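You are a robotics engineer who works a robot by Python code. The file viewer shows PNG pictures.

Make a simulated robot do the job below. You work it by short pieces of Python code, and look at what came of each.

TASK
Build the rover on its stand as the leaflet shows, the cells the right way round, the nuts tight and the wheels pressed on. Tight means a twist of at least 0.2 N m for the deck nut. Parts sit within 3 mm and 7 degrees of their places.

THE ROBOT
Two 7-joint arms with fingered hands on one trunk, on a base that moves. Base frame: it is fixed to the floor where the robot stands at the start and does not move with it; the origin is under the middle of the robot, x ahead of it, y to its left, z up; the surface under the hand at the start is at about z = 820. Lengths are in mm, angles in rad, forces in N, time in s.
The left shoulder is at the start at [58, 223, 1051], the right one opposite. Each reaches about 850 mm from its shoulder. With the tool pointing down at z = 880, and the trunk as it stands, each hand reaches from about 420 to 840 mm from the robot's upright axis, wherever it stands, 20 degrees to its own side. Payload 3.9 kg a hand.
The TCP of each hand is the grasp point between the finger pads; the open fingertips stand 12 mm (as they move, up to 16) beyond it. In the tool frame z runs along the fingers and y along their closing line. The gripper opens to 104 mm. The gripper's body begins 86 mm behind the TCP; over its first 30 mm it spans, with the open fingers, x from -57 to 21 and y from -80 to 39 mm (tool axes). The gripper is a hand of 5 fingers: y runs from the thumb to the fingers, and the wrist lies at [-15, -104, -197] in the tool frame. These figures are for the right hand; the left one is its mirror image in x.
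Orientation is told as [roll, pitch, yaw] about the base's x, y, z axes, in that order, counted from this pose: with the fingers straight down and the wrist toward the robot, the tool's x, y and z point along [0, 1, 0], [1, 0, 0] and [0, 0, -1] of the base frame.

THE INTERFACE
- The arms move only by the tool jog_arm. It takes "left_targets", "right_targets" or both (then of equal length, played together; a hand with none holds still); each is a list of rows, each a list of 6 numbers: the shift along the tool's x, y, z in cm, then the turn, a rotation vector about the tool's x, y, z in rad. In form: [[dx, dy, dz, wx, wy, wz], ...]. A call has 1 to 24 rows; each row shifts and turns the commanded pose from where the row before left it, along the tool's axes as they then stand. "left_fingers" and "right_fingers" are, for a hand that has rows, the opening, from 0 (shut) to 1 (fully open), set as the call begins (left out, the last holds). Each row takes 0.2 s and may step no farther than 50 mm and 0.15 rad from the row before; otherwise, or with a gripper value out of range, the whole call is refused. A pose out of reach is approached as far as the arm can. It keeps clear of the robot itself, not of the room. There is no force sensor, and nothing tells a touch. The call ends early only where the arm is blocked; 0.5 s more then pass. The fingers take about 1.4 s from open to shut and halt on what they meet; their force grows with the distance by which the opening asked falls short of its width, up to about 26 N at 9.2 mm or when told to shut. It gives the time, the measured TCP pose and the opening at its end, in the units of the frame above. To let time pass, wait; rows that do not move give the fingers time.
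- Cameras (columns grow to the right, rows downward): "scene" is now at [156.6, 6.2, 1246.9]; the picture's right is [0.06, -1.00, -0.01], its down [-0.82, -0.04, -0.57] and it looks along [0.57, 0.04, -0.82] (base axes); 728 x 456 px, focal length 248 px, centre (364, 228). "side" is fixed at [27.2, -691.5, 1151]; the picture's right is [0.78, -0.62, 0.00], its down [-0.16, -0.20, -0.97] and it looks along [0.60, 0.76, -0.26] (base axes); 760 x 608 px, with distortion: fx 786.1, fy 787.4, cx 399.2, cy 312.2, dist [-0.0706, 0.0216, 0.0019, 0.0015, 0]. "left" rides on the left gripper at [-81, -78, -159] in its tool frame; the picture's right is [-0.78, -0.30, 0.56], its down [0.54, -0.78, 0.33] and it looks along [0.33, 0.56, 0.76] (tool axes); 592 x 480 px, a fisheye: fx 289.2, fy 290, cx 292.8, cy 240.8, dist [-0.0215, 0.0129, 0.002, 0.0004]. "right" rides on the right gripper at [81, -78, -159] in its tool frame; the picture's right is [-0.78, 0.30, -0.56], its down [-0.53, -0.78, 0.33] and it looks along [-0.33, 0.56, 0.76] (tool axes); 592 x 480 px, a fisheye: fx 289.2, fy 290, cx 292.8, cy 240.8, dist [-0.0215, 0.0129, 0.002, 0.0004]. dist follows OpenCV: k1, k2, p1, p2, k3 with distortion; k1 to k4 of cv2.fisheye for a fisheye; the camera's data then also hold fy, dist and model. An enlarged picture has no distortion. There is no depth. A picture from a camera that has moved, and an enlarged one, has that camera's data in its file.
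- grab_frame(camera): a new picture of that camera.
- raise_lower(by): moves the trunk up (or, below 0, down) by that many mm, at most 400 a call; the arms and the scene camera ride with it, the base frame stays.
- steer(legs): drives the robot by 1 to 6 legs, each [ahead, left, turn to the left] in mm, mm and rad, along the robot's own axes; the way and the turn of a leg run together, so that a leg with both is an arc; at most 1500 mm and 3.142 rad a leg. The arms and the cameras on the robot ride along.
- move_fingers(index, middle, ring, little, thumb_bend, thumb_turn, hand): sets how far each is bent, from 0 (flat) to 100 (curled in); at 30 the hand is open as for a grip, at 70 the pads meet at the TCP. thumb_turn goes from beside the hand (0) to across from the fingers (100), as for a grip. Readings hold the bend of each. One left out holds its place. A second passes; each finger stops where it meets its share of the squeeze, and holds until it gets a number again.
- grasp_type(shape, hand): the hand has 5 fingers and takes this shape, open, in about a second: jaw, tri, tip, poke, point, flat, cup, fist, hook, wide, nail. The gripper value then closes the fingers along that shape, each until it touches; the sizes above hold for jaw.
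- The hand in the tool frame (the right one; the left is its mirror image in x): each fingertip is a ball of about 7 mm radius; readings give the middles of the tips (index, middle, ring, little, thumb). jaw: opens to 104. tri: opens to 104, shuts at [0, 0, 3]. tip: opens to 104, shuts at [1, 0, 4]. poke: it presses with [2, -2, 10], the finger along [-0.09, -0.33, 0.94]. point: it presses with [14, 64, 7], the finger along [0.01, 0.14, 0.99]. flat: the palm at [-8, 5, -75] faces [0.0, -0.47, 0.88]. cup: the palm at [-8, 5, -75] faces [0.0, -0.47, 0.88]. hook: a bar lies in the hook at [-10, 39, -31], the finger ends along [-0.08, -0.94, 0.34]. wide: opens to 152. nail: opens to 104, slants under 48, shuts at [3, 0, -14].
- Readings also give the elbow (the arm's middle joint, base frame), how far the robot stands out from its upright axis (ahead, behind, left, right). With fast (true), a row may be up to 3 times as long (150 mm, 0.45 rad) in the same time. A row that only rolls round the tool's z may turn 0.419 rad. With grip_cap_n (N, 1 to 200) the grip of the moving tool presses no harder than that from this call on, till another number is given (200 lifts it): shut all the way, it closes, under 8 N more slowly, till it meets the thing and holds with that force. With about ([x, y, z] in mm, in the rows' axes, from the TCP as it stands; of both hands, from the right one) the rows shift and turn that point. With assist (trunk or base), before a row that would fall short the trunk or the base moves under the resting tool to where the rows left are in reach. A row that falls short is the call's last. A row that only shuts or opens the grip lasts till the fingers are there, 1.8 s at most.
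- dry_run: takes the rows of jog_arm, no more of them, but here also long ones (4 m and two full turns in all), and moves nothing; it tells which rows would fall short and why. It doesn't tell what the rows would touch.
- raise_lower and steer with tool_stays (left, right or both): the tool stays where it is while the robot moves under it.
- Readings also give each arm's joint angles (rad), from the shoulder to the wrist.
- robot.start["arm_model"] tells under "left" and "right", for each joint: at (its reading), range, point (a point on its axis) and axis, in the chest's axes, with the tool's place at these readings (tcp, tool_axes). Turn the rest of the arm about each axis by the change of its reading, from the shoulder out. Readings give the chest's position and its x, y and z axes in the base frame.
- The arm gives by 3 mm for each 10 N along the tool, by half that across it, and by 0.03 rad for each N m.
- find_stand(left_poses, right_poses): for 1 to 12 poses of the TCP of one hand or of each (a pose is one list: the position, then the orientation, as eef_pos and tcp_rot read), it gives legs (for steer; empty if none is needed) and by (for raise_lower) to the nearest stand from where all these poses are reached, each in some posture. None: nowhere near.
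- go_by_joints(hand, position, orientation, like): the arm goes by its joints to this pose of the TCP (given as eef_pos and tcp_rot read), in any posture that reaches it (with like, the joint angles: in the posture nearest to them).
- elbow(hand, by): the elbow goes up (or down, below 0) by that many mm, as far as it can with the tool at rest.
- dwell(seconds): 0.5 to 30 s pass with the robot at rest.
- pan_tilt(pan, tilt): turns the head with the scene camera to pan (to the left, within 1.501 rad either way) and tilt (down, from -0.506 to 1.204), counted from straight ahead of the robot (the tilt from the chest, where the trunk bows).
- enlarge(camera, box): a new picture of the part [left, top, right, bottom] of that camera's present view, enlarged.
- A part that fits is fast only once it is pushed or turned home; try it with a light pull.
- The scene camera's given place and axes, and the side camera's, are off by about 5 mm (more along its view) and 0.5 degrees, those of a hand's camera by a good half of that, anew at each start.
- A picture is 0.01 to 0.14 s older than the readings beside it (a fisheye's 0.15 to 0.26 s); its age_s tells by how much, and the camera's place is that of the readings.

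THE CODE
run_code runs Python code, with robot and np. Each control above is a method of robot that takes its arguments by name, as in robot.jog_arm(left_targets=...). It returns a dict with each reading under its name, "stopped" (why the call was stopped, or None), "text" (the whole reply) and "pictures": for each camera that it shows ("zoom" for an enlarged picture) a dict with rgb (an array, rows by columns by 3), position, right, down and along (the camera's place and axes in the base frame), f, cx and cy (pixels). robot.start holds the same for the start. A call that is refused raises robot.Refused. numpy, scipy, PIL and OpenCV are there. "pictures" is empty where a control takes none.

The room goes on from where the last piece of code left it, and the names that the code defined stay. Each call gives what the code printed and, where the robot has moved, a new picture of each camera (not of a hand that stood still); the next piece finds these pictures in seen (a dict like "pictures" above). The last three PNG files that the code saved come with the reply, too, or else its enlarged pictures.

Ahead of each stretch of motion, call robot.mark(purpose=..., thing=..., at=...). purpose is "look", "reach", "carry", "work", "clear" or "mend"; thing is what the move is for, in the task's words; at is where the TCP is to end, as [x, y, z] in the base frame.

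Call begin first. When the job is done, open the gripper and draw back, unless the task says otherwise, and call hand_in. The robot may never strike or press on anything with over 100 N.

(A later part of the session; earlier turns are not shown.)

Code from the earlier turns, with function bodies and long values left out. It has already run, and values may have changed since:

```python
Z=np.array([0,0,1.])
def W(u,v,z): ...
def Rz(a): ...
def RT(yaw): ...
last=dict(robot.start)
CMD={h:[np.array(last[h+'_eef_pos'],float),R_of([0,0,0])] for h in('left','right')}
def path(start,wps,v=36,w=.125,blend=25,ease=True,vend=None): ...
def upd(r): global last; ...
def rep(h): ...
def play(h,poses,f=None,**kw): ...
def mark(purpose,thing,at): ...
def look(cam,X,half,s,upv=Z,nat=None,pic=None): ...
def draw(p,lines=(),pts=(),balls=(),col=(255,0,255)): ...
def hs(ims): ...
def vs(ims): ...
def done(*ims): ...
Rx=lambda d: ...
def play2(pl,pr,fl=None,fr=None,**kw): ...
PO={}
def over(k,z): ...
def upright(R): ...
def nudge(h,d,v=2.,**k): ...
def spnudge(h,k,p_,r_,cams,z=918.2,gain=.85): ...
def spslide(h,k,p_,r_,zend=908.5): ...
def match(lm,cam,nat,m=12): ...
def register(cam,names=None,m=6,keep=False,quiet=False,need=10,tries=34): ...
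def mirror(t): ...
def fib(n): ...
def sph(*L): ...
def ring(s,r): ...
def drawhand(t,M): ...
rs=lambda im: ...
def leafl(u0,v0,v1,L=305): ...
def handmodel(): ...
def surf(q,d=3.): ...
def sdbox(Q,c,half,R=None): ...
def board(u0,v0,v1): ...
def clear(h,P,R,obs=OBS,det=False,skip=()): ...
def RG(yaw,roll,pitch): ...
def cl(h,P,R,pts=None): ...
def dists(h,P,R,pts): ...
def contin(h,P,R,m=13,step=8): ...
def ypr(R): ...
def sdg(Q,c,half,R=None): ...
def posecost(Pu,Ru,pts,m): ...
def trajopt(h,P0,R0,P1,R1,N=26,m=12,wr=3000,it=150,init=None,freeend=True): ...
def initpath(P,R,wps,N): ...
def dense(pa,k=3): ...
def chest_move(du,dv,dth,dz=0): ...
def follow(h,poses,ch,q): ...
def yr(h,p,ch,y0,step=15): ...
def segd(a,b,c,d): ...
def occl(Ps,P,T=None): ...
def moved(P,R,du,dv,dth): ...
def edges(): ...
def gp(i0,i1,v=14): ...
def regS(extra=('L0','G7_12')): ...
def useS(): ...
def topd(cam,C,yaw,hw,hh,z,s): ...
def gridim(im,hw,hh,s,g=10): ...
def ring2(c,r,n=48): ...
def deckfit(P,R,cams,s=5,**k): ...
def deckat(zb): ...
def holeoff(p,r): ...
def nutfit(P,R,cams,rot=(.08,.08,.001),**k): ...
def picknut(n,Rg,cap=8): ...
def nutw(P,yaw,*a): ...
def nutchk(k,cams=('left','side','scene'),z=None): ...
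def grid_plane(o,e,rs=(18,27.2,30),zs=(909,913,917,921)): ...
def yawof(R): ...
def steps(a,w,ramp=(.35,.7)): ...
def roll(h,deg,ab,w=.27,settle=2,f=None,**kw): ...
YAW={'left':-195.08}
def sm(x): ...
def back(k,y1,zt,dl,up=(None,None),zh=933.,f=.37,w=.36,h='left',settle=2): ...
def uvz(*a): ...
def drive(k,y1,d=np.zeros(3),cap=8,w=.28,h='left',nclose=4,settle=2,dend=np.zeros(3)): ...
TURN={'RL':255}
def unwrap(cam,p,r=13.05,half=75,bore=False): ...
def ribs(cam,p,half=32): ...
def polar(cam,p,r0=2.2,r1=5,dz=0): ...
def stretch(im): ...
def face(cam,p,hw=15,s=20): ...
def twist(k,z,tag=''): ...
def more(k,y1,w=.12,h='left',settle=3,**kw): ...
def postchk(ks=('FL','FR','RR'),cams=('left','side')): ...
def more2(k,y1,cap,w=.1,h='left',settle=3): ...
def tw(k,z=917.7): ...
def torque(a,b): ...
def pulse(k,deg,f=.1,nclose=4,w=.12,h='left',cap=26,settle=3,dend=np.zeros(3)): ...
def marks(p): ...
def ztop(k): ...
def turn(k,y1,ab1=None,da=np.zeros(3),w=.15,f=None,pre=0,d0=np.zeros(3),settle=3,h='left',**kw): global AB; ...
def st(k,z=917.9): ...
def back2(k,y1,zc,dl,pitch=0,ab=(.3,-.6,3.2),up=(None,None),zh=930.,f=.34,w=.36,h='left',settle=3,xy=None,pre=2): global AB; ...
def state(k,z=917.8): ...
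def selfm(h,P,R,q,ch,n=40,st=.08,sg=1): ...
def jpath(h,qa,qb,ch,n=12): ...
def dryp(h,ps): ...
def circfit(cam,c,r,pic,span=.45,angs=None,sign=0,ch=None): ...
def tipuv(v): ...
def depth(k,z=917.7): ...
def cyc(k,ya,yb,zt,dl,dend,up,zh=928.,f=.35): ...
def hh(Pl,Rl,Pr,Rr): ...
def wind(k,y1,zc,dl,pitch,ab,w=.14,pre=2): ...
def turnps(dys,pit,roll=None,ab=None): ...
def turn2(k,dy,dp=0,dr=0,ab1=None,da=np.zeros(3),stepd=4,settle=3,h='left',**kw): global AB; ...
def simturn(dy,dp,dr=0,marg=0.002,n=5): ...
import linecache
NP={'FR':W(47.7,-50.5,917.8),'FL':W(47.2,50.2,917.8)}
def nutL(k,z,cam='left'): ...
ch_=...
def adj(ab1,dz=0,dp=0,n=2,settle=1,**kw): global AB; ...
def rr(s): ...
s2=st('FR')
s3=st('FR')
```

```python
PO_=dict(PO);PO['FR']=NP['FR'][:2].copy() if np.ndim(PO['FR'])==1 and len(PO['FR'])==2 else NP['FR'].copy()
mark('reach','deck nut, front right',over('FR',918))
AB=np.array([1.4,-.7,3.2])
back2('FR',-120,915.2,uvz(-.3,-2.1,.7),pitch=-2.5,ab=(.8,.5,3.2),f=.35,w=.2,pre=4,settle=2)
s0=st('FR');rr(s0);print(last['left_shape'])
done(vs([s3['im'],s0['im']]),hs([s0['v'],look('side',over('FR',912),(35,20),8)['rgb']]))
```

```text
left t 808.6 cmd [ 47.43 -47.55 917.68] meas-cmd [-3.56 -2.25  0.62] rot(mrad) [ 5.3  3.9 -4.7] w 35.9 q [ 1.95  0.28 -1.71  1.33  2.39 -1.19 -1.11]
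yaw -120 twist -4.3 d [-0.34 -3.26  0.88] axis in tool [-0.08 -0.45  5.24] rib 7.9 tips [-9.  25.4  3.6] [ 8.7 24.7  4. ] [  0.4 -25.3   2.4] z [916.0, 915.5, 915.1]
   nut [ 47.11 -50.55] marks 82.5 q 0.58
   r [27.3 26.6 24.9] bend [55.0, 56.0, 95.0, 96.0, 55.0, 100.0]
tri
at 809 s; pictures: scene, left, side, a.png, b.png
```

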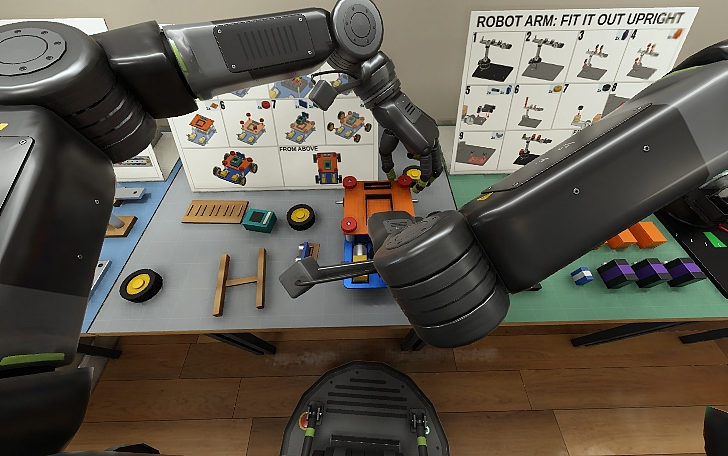

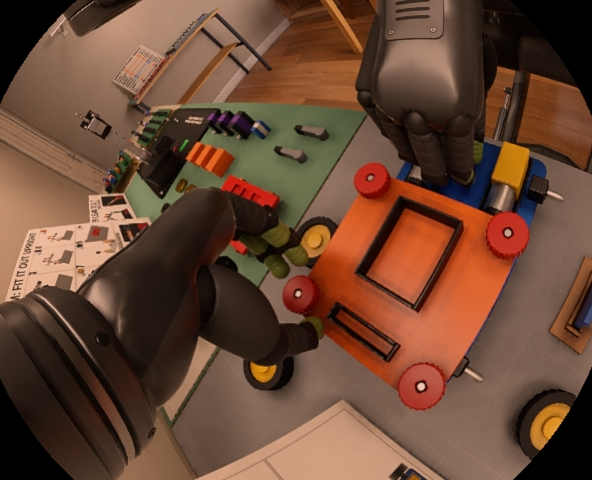

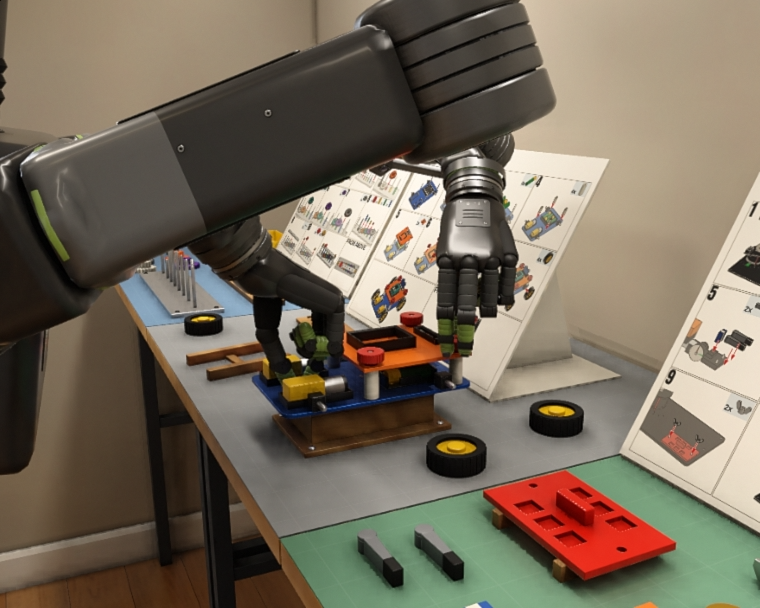

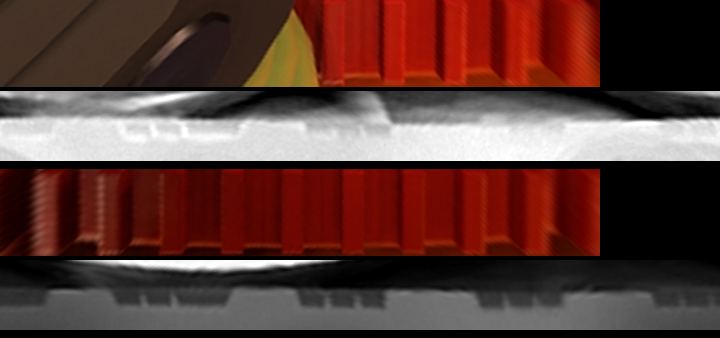

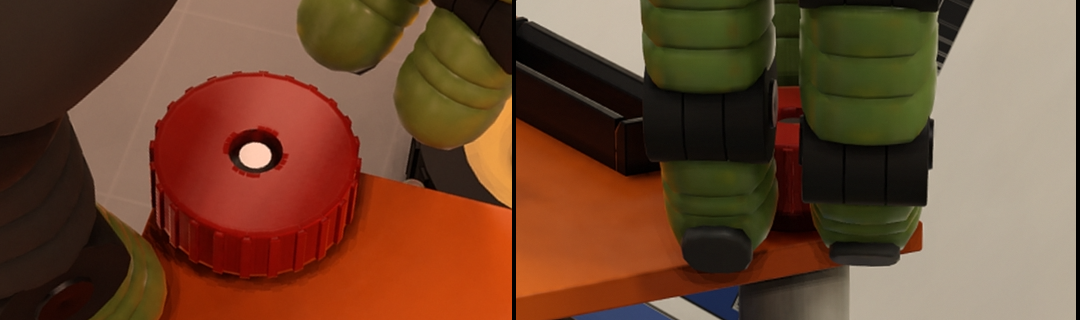

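```python
AB=s0['a'].copy();mark('work','deck nut, front right',over('FR',918))
turn('FR',-140,ab1=(.8,.8,AB[2]),pre=5,d0=-.3*Z,f=0.,grip_cap_n=17,w=.11)
s1=st('FR');rr(s1)
done(vs([s0['im'],s1['im']]),hs([s1['v'],look('side',over('FR',912),(35,20),8)['rgb']]))
```

```text
left t 812.2 cmd [ 47.74 -46.04 917.32] meas-cmd [-6.06 -1.67 -2.32] rot(mrad) [ 4.1  9.1 -6.8] w 1.0 q [ 1.89  0.16 -1.66  1.12  2.42 -1.49 -1.43]
bore fit 3.26 0.22
yaw -140 twist -4.7 d [-4.59 -2.43 -0.01] axis in tool [ 4.79 -2.16  3.87] rib 14.2 tips [-7.1  7.7  2.1] [ 8.8 10.1  3.8] [-13.3   3.1  -0.7] z [915.6, 913.9, 918.3]
   nut [ 47.7  -50.86] marks 75.5 q 0.10
   r [15.4 12.9 18.7] bend [70.0, 67.0, 100.0, 100.0, 72.0, 97.0]
at 812 s; pictures: scene, left, side, a.png, b.png
```

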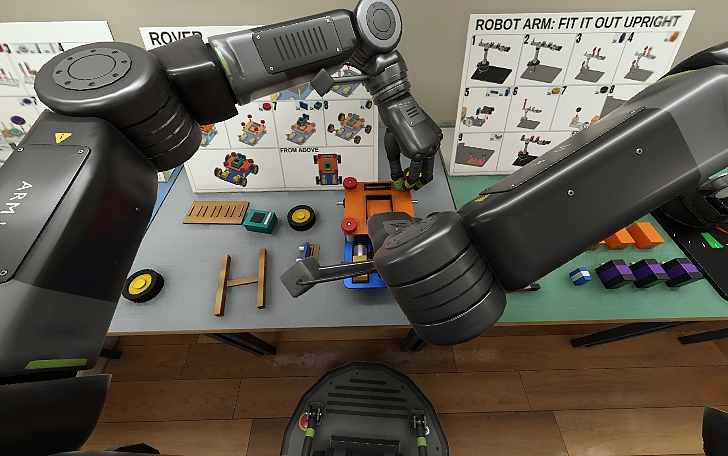

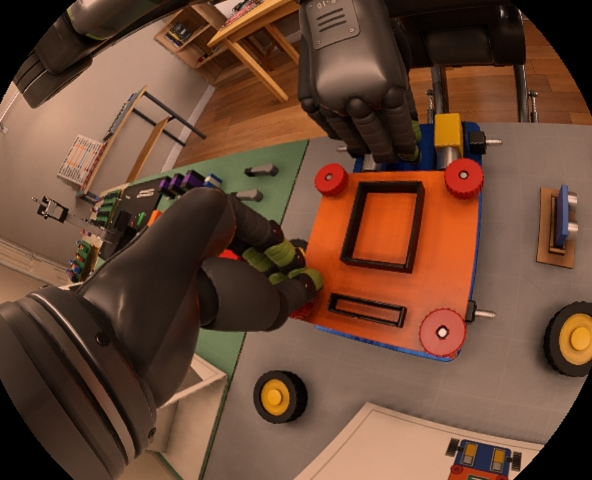

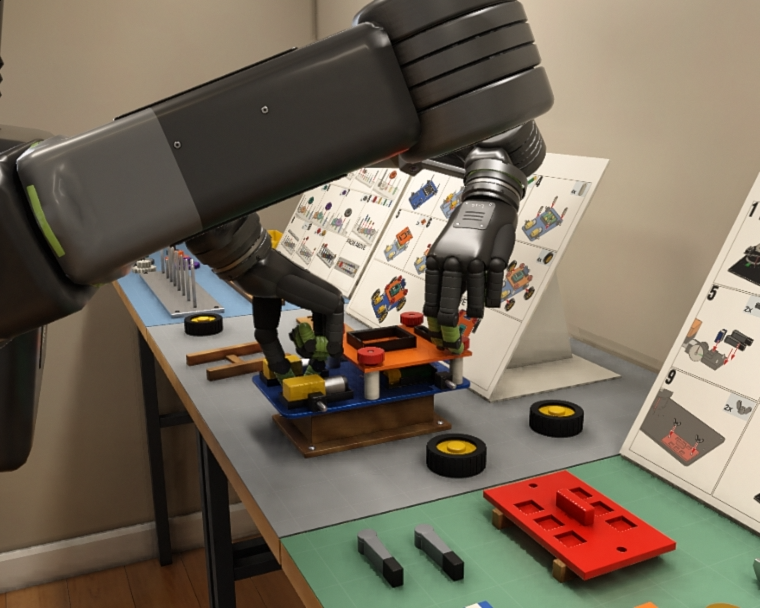

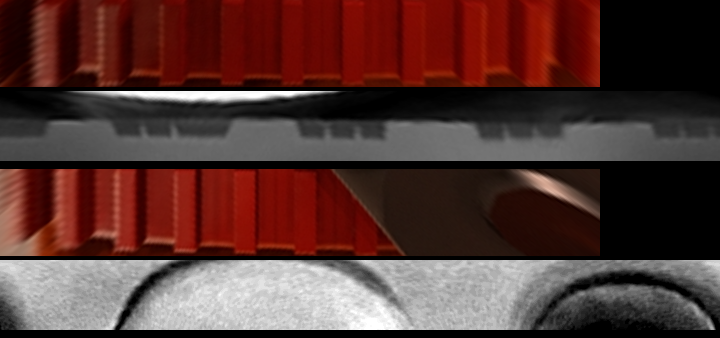

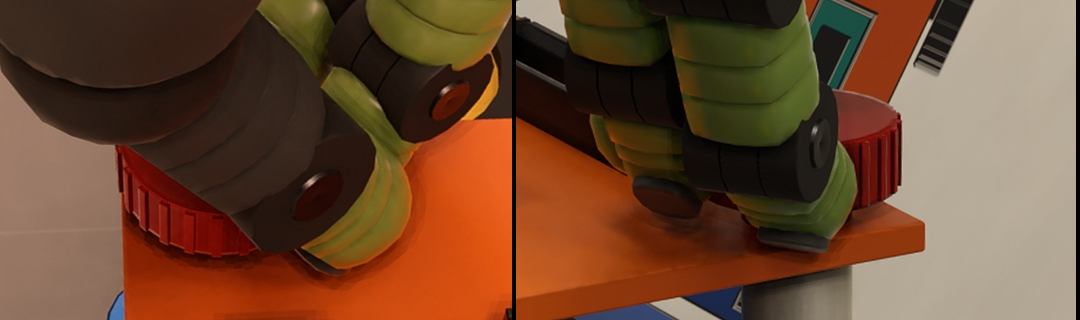

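```python
def turn3(k,dy,dp=0,dzr=0,ab1=None,da=np.zeros(3),stepd=5,settle=3,**kw):
    global AB
    h='left';c0,R0=CMD[h];a0=c0+R0@AB;ab1=AB if ab1 is None else np.array(ab1,float);n=int(np.ceil(abs(dy)/stepd));ps=[]
    for i in range(1,n+1):
        t=i/n;R=Rz(np.radians(-dy*t))@R0@Rx(dp*t);ps.append((a0+da*t-R@(AB+(ab1-AB)*min(1,2*t)),R))
    YAW[h]-=dy;TURN[k]+=dy;AB=ab1
    return play2(ps+[ps[-1]]*settle,[(CMD['right'][0]+dzr*Z,CMD['right'][1])],**kw)
turn3('FR',10,dzr=-2.5)
s2=st('FR');rr(s2)
register('side',quiet=True);v=look('side',W(-35,-40,880),(130,55),4)
done(vs([s1['im'],s2['im']]),hs([s2['v'],look('side',over('FR',912),(35,20),8)['rgb']]),draw(v,ch_))
```

```text
left t 813.7 cmd [ 47.95 -46.11 917.32] meas-cmd [-8.09 -3.63 -1.42] rot(mrad) [  8.1  12.  -12.4] w 1.6 q [ 1.87  0.08 -1.63  1.    2.41 -1.64 -1.59]
right t 813.7 cmd [-104.     0.   872.1] meas-cmd [ 1.42 -0.13 10.6 ] rot(mrad) [ 10.9 -12.3   0.4] w 8.1 q [ 2.12  0.31 -1.75  2.46  1.16 -1.53  2.05]
bore fit 3.45 0.192
yaw -150 twist -11.4 d [-6.11 -4.41 -0.9 ] axis in tool [ 3.19 -5.13  2.82] rib 0.9 tips [-6.8  7.9  3.2] [10.2  5.7  3.3] [-12.6   7.1  -1.8] z [913.7, 913.3, 918.7]
   nut [ 47.72 -50.82] marks 25.7 q 0.47
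   r [16.4 12.9 19.8] bend [70.0, 71.0, 100.0, 100.0, 75.0, 97.0]
at 814 s; pictures: scene, left, side, a.png, b.png, c.png
```

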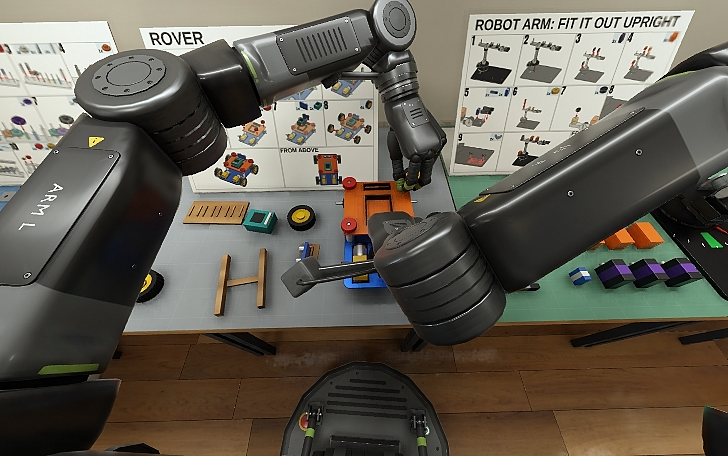

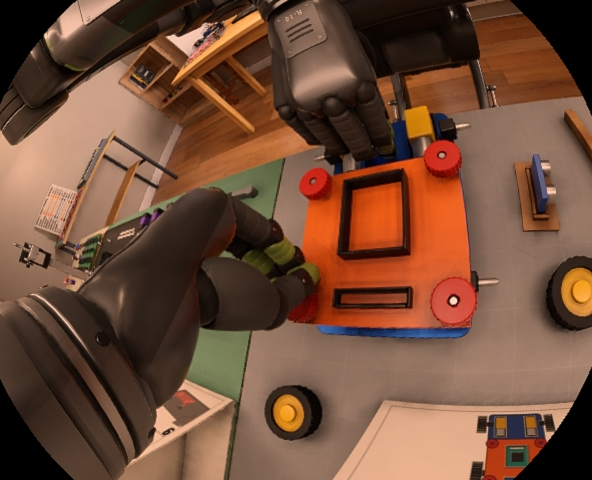

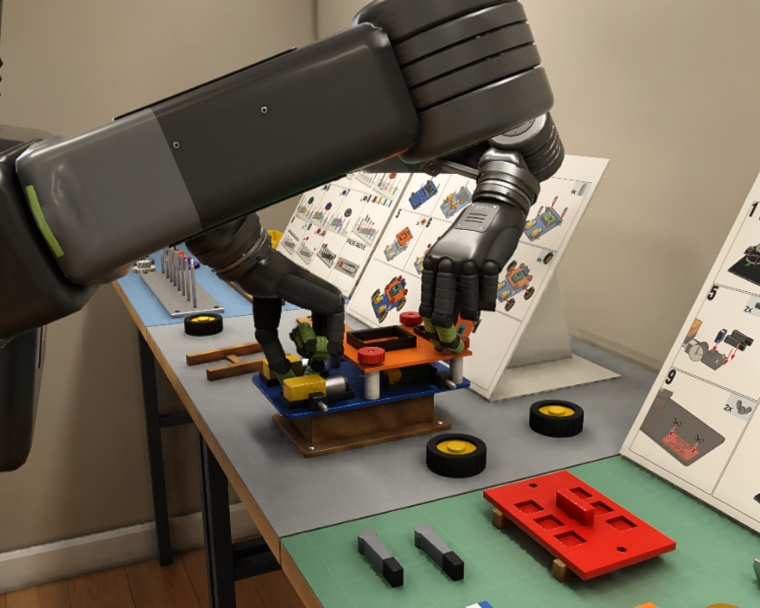

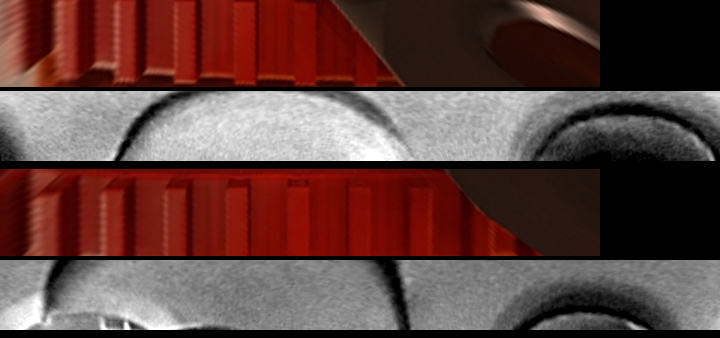

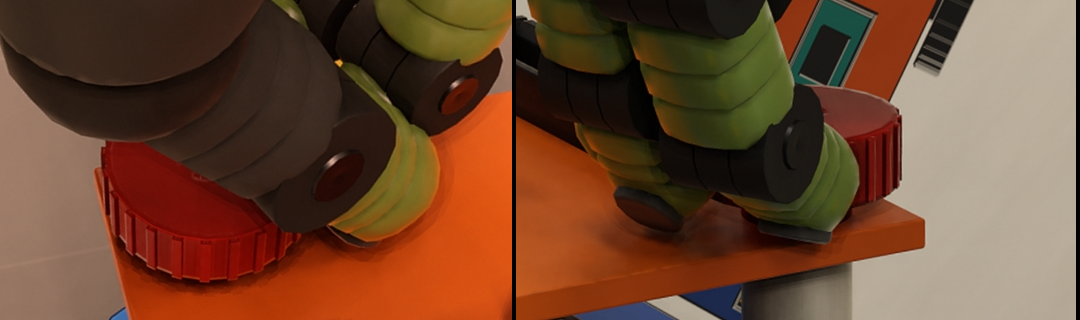

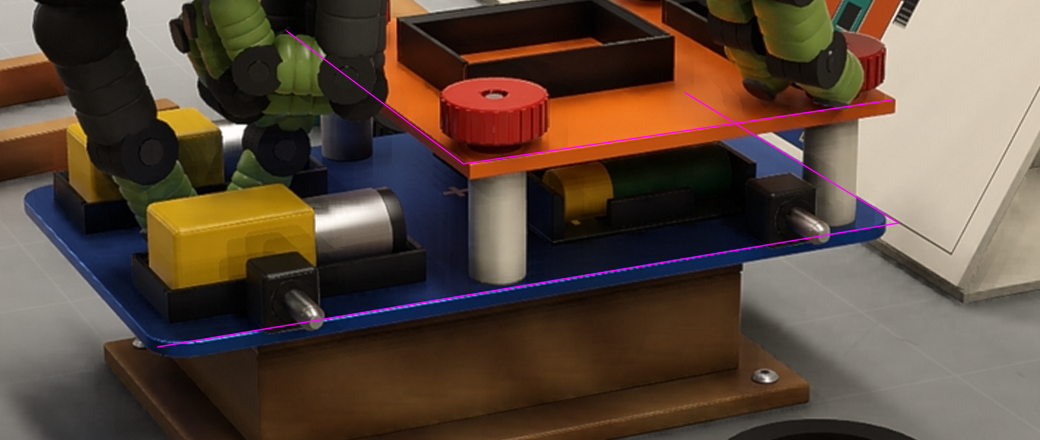

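```python
c0,R0=CMD['left'];mark('mend','thumb slid round the front-right deck nut',c0+uvz(-4,-2,13))
ps=[(c0+uvz(*d),R0) for d in[(-3,-1,0),(-7,-2.5,0),(-11,-4,.3),(-13,-5,2),(-13,-5,7),(-11,-5,12),(-8,-4,14)]]
play('left',ps)
r=upd(robot.move_fingers(index=64,middle=64,thumb_bend=48,thumb_turn=100,hand='left'));rep('left')
s3=st('FR');rr(s3);d=depth('FR')
done(vs([s0['im'],s3['im']]),hs([look('left',over('FR',912),(35,25),7)['rgb'],d]))
```

```text
left t 815.6 cmd [ 39.95 -50.11 931.32] meas-cmd [-2.5  -2.71 -0.02] rot(mrad) [ 3.5  5.9 -5.1] w 0.0 q [ 1.93  0.08 -1.64  1.02  2.45 -1.63 -1.56]
left t 817.0 cmd [ 39.95 -50.11 931.32] meas-cmd [-3.59 -1.92 -0.42] rot(mrad) [ 3.5  5.9 -5.1] w 36.9 q [ 1.93  0.08 -1.64  1.02  2.45 -1.63 -1.56]
yaw -150 twist -4.4 d [-0.61 -3.    0.81] axis in tool [  1.6  -10.02  18.37] rib 13.5 tips [-6.5 15.2  4.4] [11.2 14.7  4.6] [  0.7 -36.2   3.1] z [928.5, 928.1, 927.3]
   nut [ 48.   -49.83] marks 71.5 q 0.50
   r [25.8 25.9 26.9] bend [63.0, 64.0, 100.0, 100.0, 53.0, 100.0]
FR depth 0.877 cross -0.007  r 3.38 1.99 e 0.009 0.007 tan 0.66
at 817 s; pictures: scene, right, left, side, a.png, b.png
```

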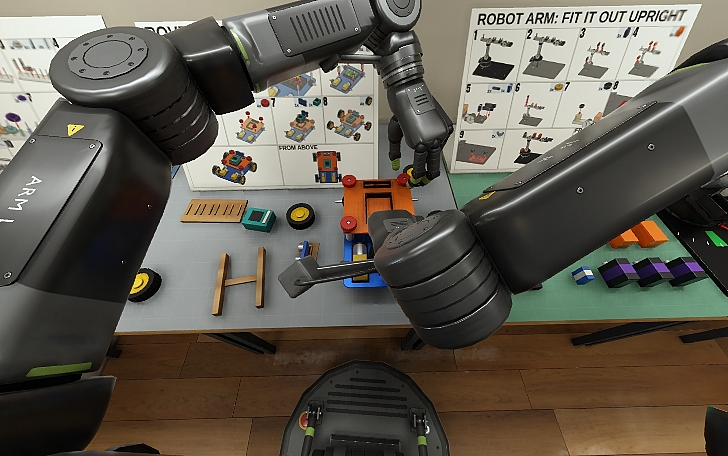

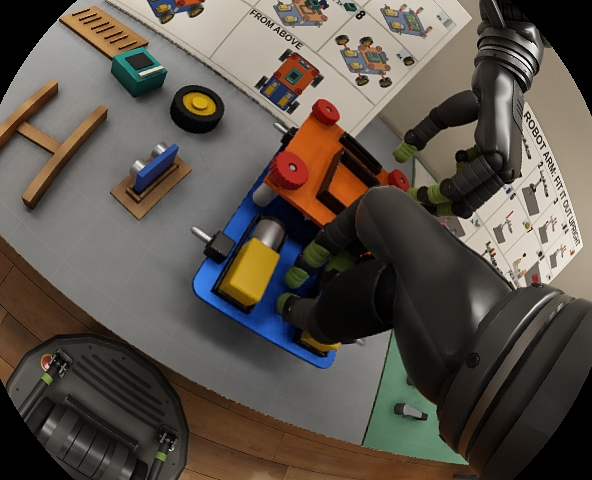

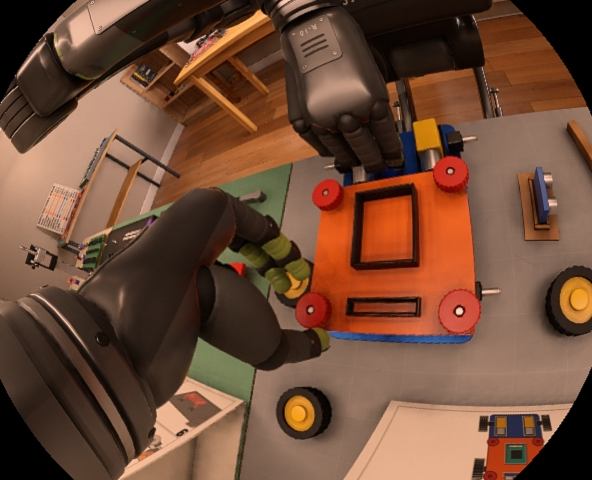

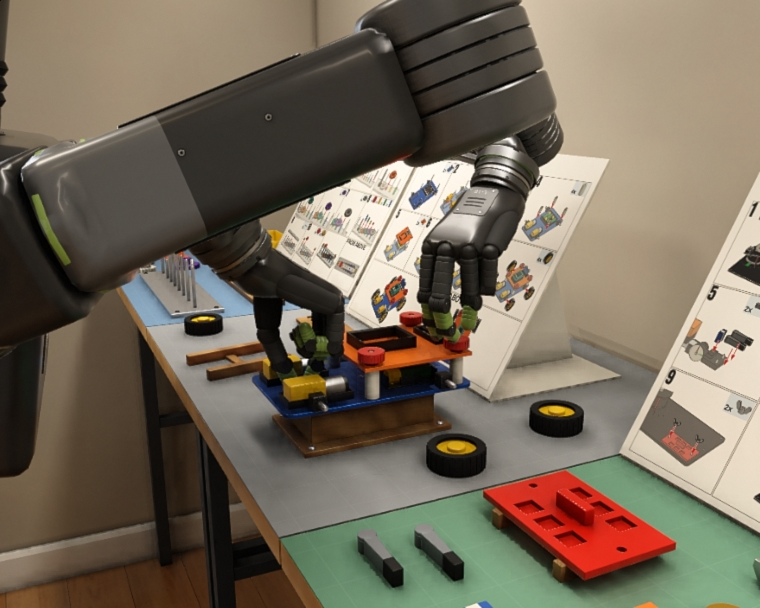

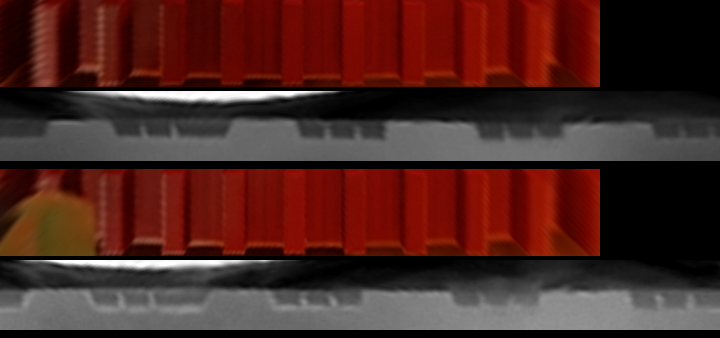

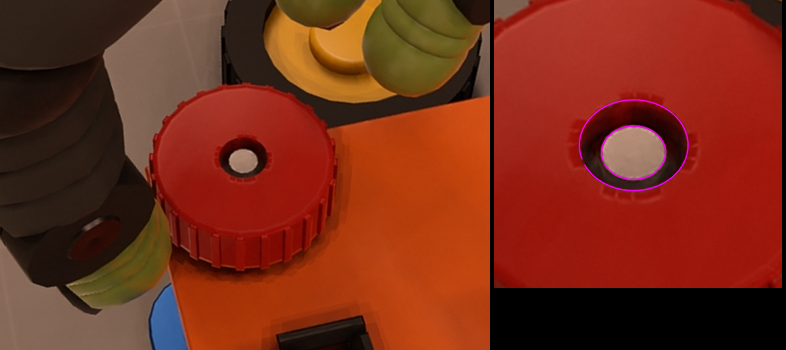

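```python
NP['FR']=W(47.9,-50.1,917.8);PO['FR']=NP['FR'][:2].copy() if len(PO['FR'])==2 else NP['FR'].copy()
dl=uvz(-.5,-2.8,.7);R1=RT(-135)@Rx(-1)
def cp(k,ab,zc,R,dl): return over(k,zc)-dl-R@np.array(ab,float)
g=cp('FR',(2.4,-7,3.2),914.9,R1,dl)
mark('work','deck nut, front right',over('FR',918))
ps=path(CMD['left'],[(g+9*Z,R1,10),(g,R1,4)])
ps+=[(cp('FR',(2.4,y,3.2),914.9,R1,dl),R1) for y in(-4,-1,2,5,7.5)]
play('left',ps+[ps[-1]]*3);YAW['left']=-135;AB=np.array([2.4,7.5,3.2])
s0=st('FR');rr(s0)
done(vs([s3['im'],s0['im']]),hs([s0['v'],look('side',over('FR',912),(35,20),8)['rgb']]))
```

```text
left t 820.2 cmd [ 52.04 -40.26 917.27] meas-cmd [-8.07 -6.24  0.03] rot(mrad) [ -1.8   6.1 -11.7] w 39.0 q [ 1.91  0.19 -1.66  1.17  2.4  -1.42 -1.36]
yaw -135 twist -11.2 d [-4.05 -7.33  0.83] axis in tool [1.45 1.3  4.82] rib 11.5 tips [-7.7 17.5  5. ] [ 9.6 16.7  5.2] [  0.1 -36.4   3.3] z [913.6, 913.3, 913.9]
   nut [ 47.99 -49.61] marks 70.6 q 0.53
   r [18.6 17.4 37.7] bend [62.0, 63.0, 100.0, 100.0, 51.0, 100.0]
at 820 s; pictures: scene, left, side, a.png, b.png
```

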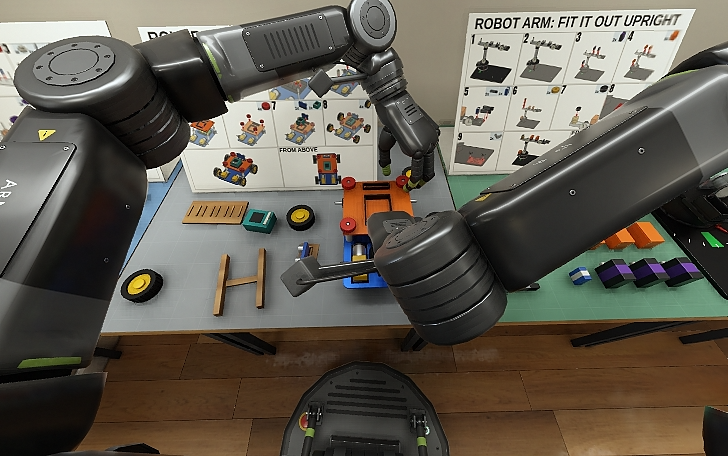

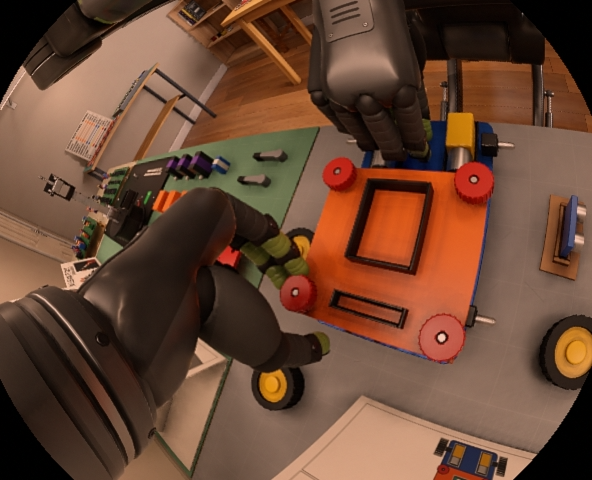

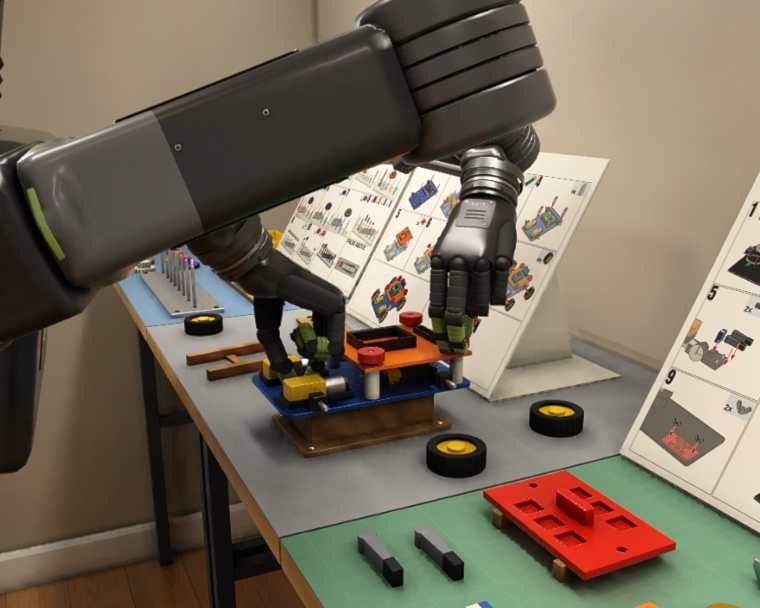

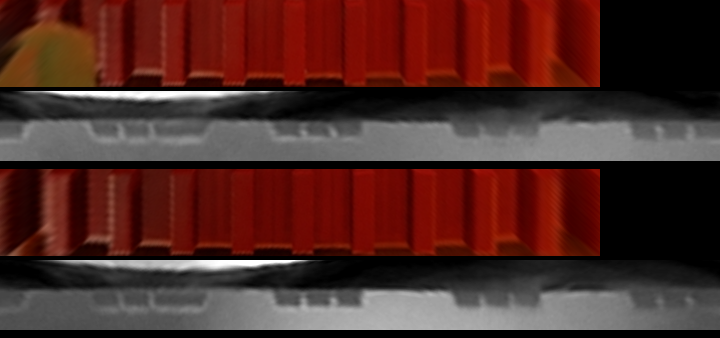

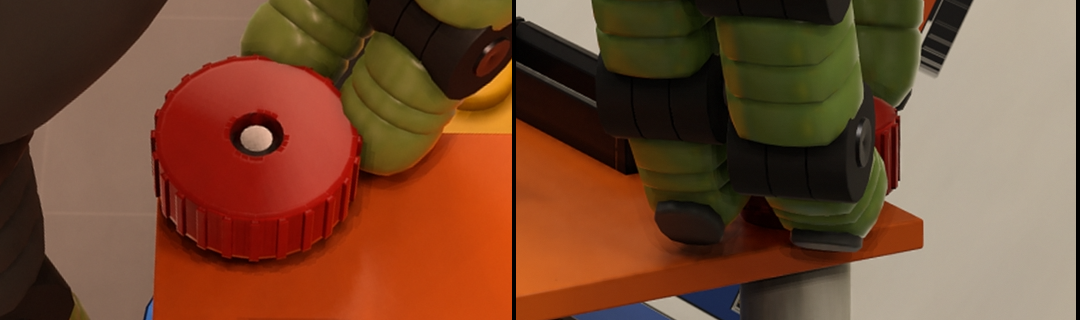

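```python
turn2('FR',15,0,ab1=(4.4,6.3,3.2),stepd=5,da=.3*Z)
s1=st('FR');rr(s1)
done(vs([s0['im'],s1['im']]),hs([s1['v'],look('side',over('FR',912),(35,20),8)['rgb']]))
```

```text
left t 822.0 cmd [ 51.7  -40.31 917.59] meas-cmd [-7.55 -6.56 -0.49] rot(mrad) [-4.4  9.6 -2.8] w 37.7 q [ 1.89  0.09 -1.66  1.01  2.41 -1.62 -1.59]
yaw -150 twist -2.1 d [-3.51 -7.95  0.43] axis in tool [1.08 0.6  4.74] rib 12.3 tips [-7.  14.9  4.6] [10.  16.6  3.7] [  0.1 -36.4   3.3] z [913.9, 914.8, 913.7]
   nut [ 48.09 -49.55] marks 71.9 q 0.35
   r [16.4 18.3 37. ] bend [63.0, 64.0, 100.0, 100.0, 51.0, 100.0]
at 822 s; pictures: scene, left, side, a.png, b.png
```

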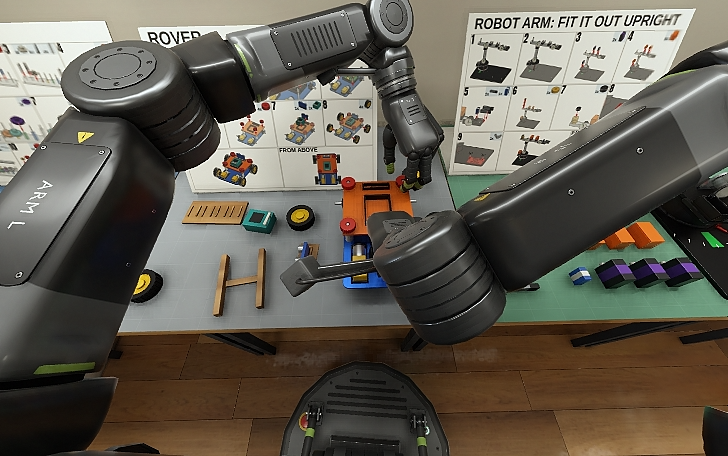

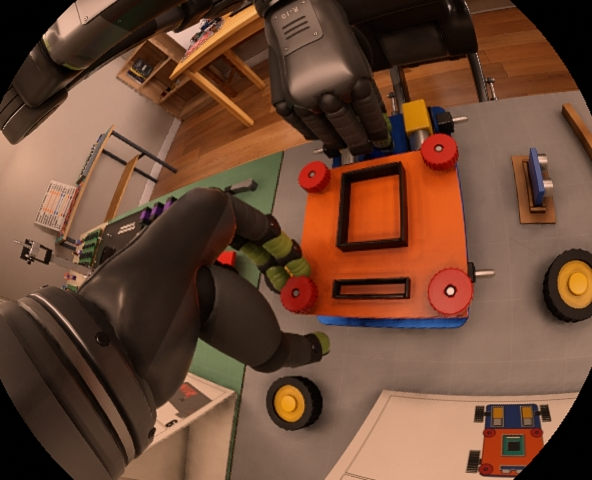

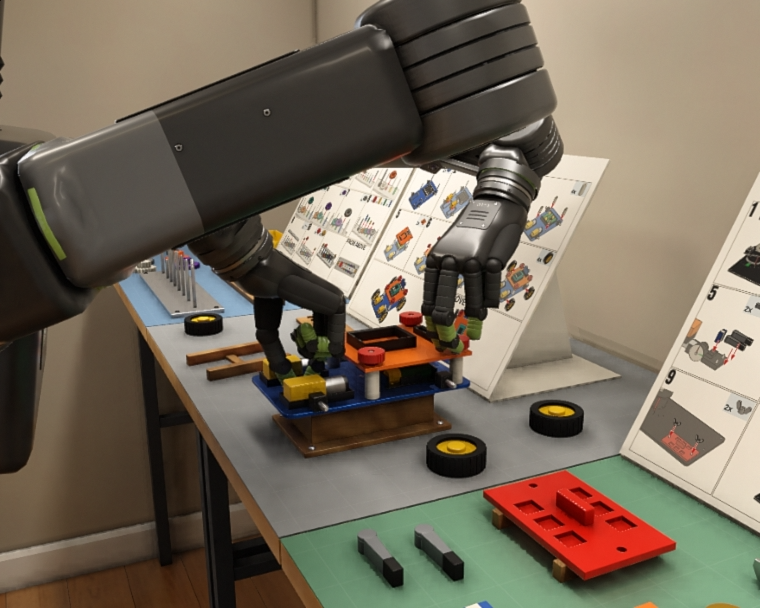

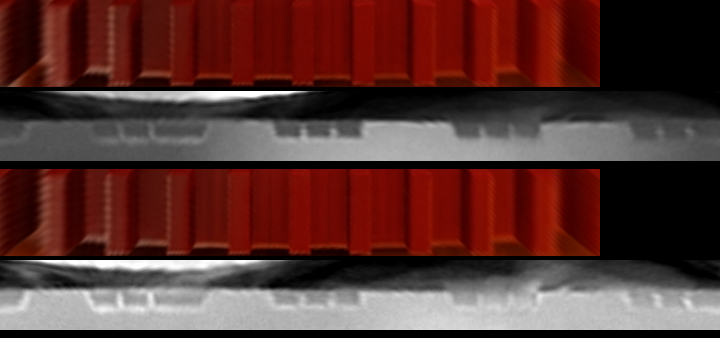

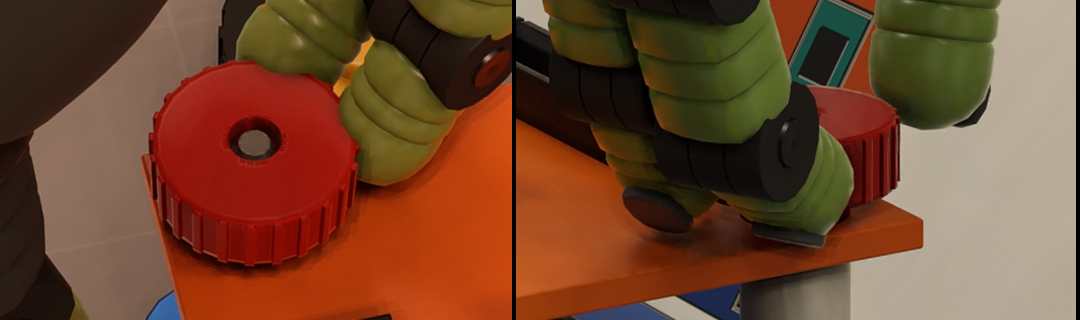

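```python
turn2('FR',10,0,stepd=3.4,da=1.6*Z)
s2=st('FR');rr(s2)
done(vs([s1['im'],s2['im']]),hs([s2['v'],look('side',over('FR',912),(35,20),8)['rgb']]))
```

```text
left t 823.7 cmd [ 52.87 -40.99 919.19] meas-cmd [-5.94 -7.33 -1.79] rot(mrad) [-2.6  7.1 -5.3] w 38.2 q [ 1.88  0.01 -1.64  0.9   2.38 -1.77 -1.76]
yaw -160 twist -5.6 d [-3.57 -6.79  0.16] axis in tool [1.26 1.57 6.09] rib 6.9 tips [-9.1 15.   4.9] [ 9.3 15.6  4.7] [  0.1 -36.4   3.3] z [914.8, 915.1, 915.1]
   nut [ 48.1  -49.56] marks 61.7 q 0.44
   r [16.9 16.1 38. ] bend [63.0, 62.0, 100.0, 100.0, 51.0, 100.0]
at 824 s; pictures: scene, right, left, side, a.png, b.png
```

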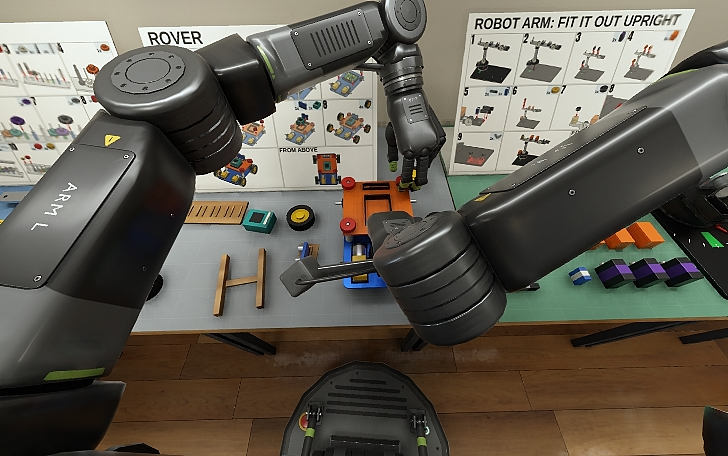

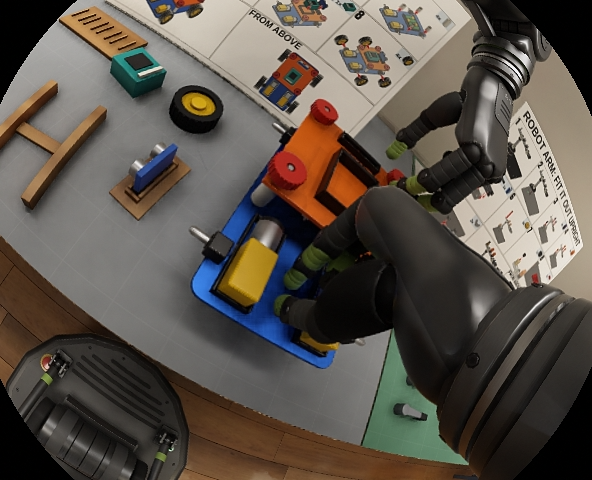

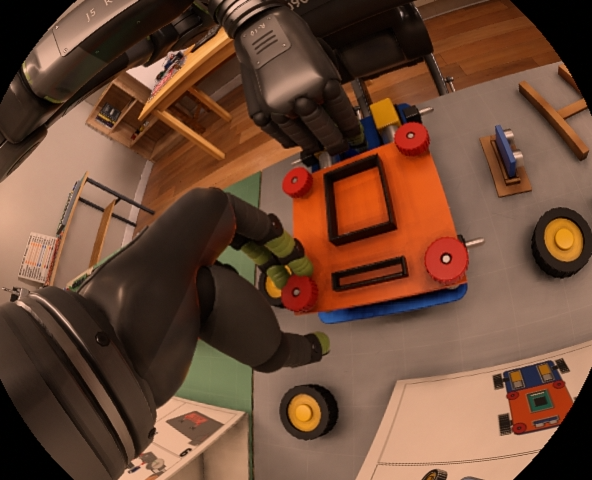

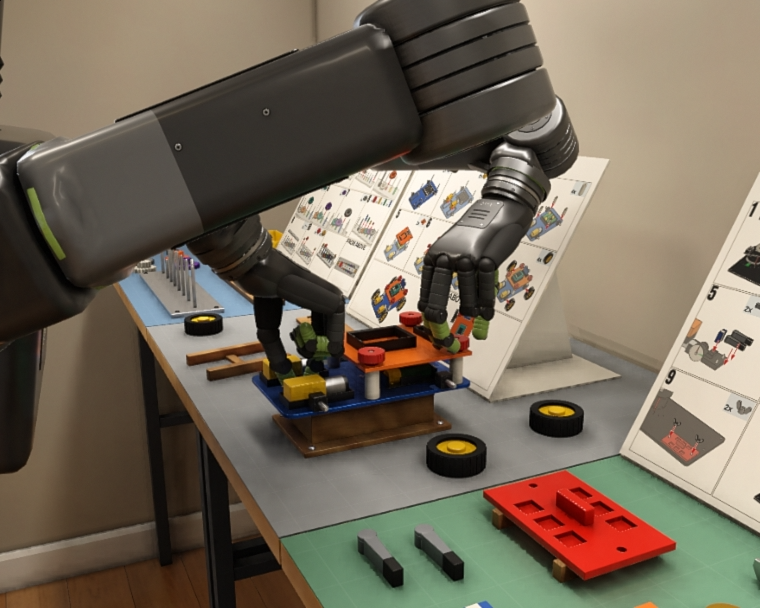

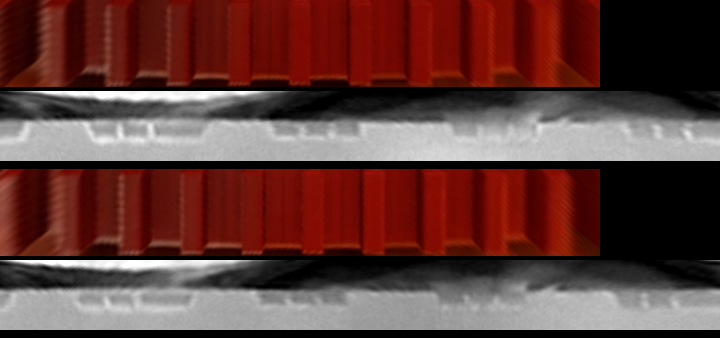

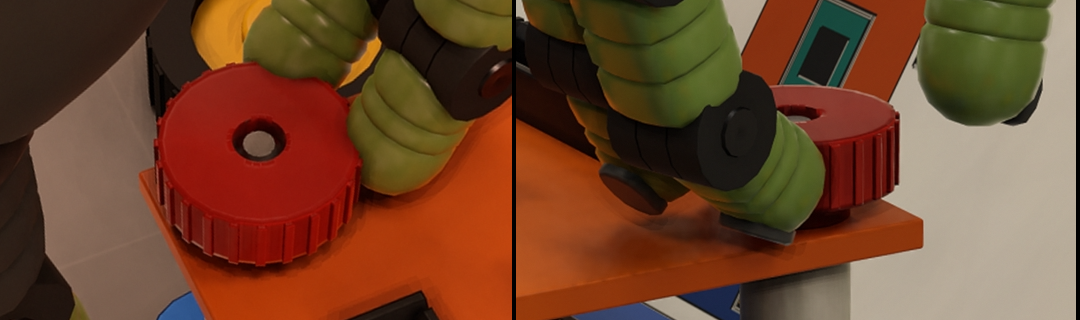

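```python
turn2('FR',16,0,stepd=4,da=.5*Z)
s3=st('FR');rr(s3)
done(vs([s2['im'],s3['im']]),hs([s3['v'],look('side',over('FR',912),(35,20),8)['rgb']]))
```

```text
left t 825.7 cmd [ 54.43 -42.47 919.69] meas-cmd [-5.65 -6.89 -2.39] rot(mrad) [ 0.7  4.6 -8.2] w 38.6 q [ 1.87 -0.12 -1.63  0.71  2.31 -1.97 -2.02]
yaw -176 twist -6.4 d [-3.74 -7.2  -0.39] axis in tool [-0.31  2.41  6.06] rib 4.8 tips [-11.7  15.5   3.6] [10.  17.1  3.9] [  0.1 -36.4   3.3] z [916.1, 915.8, 915.1]
   nut [ 48.12 -49.53] marks 61.8 q 0.38
   r [17.3 17.9 38.9] bend [63.0, 62.0, 100.0, 100.0, 51.0, 100.0]
at 826 s; pictures: scene, right, left, side, a.png, b.png
```

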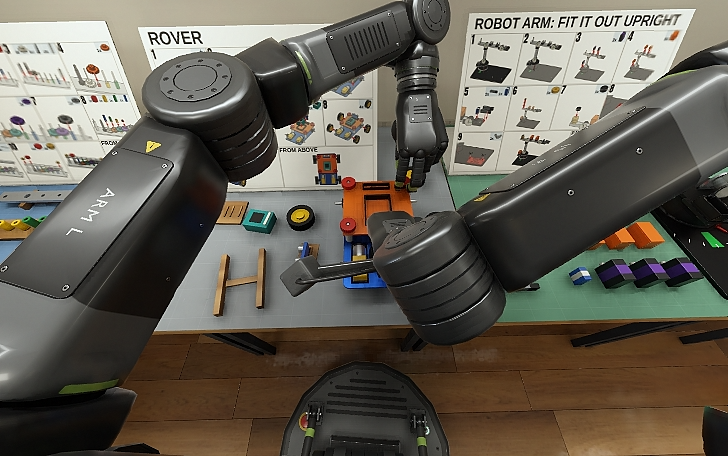

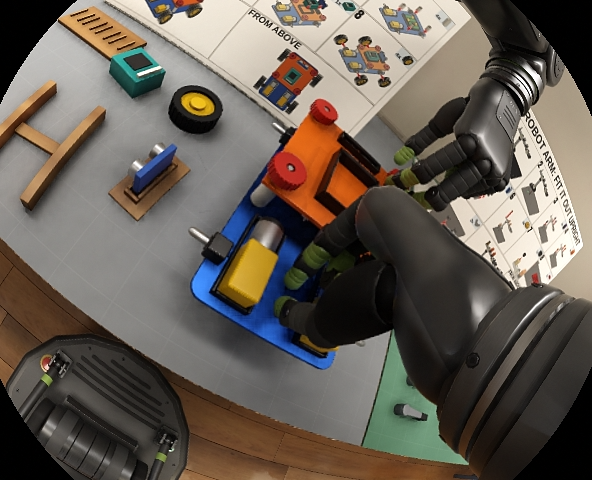

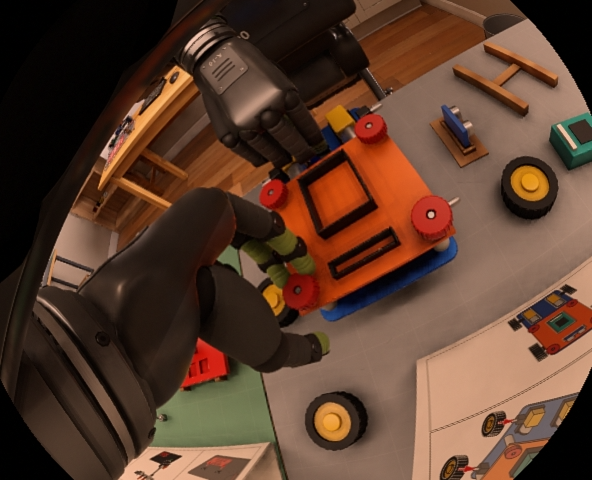

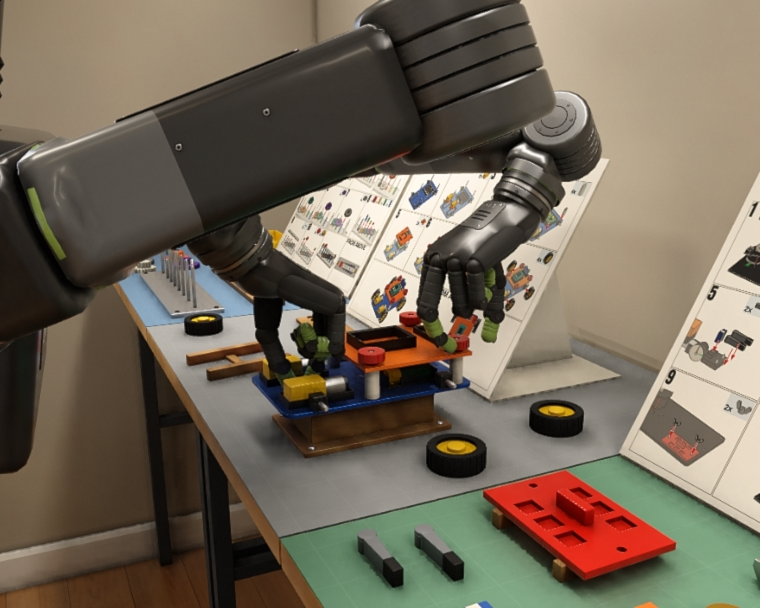

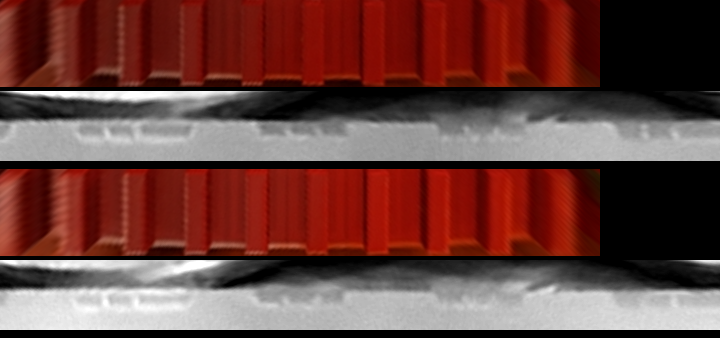

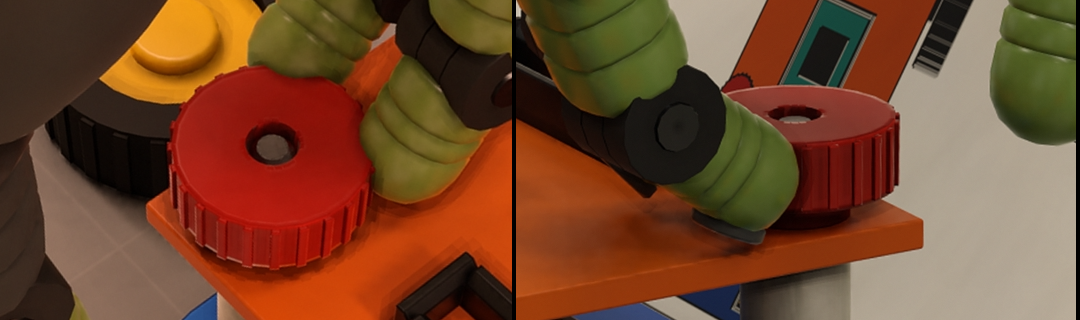

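```python
r=upd(robot.move_fingers(thumb_bend=68,thumb_turn=100,hand='left'))
s4=st('FR');rr(s4)
done(vs([s3['im'],s4['im']]),hs([s4['v'],look('side',over('FR',912),(35,20),8)['rgb']]))
```

```text
yaw -176 twist -4.0 d [-1.81 -6.75 -0.03] axis in tool [0.05 4.48 6.45] rib 5.1 tips [-12.6  17.7   3.8] [ 9.4 20.2  4.6] [  0.3 -12.1   4.2] z [916.2, 915.5, 915.2]
   nut [ 48.02 -49.58] marks 57.5 q 0.33
   r [18.3 18.3 16.6] bend [61.0, 59.0, 100.0, 100.0, 68.0, 100.0]
at 827 s; pictures: scene, right, left, side, a.png, b.png
```

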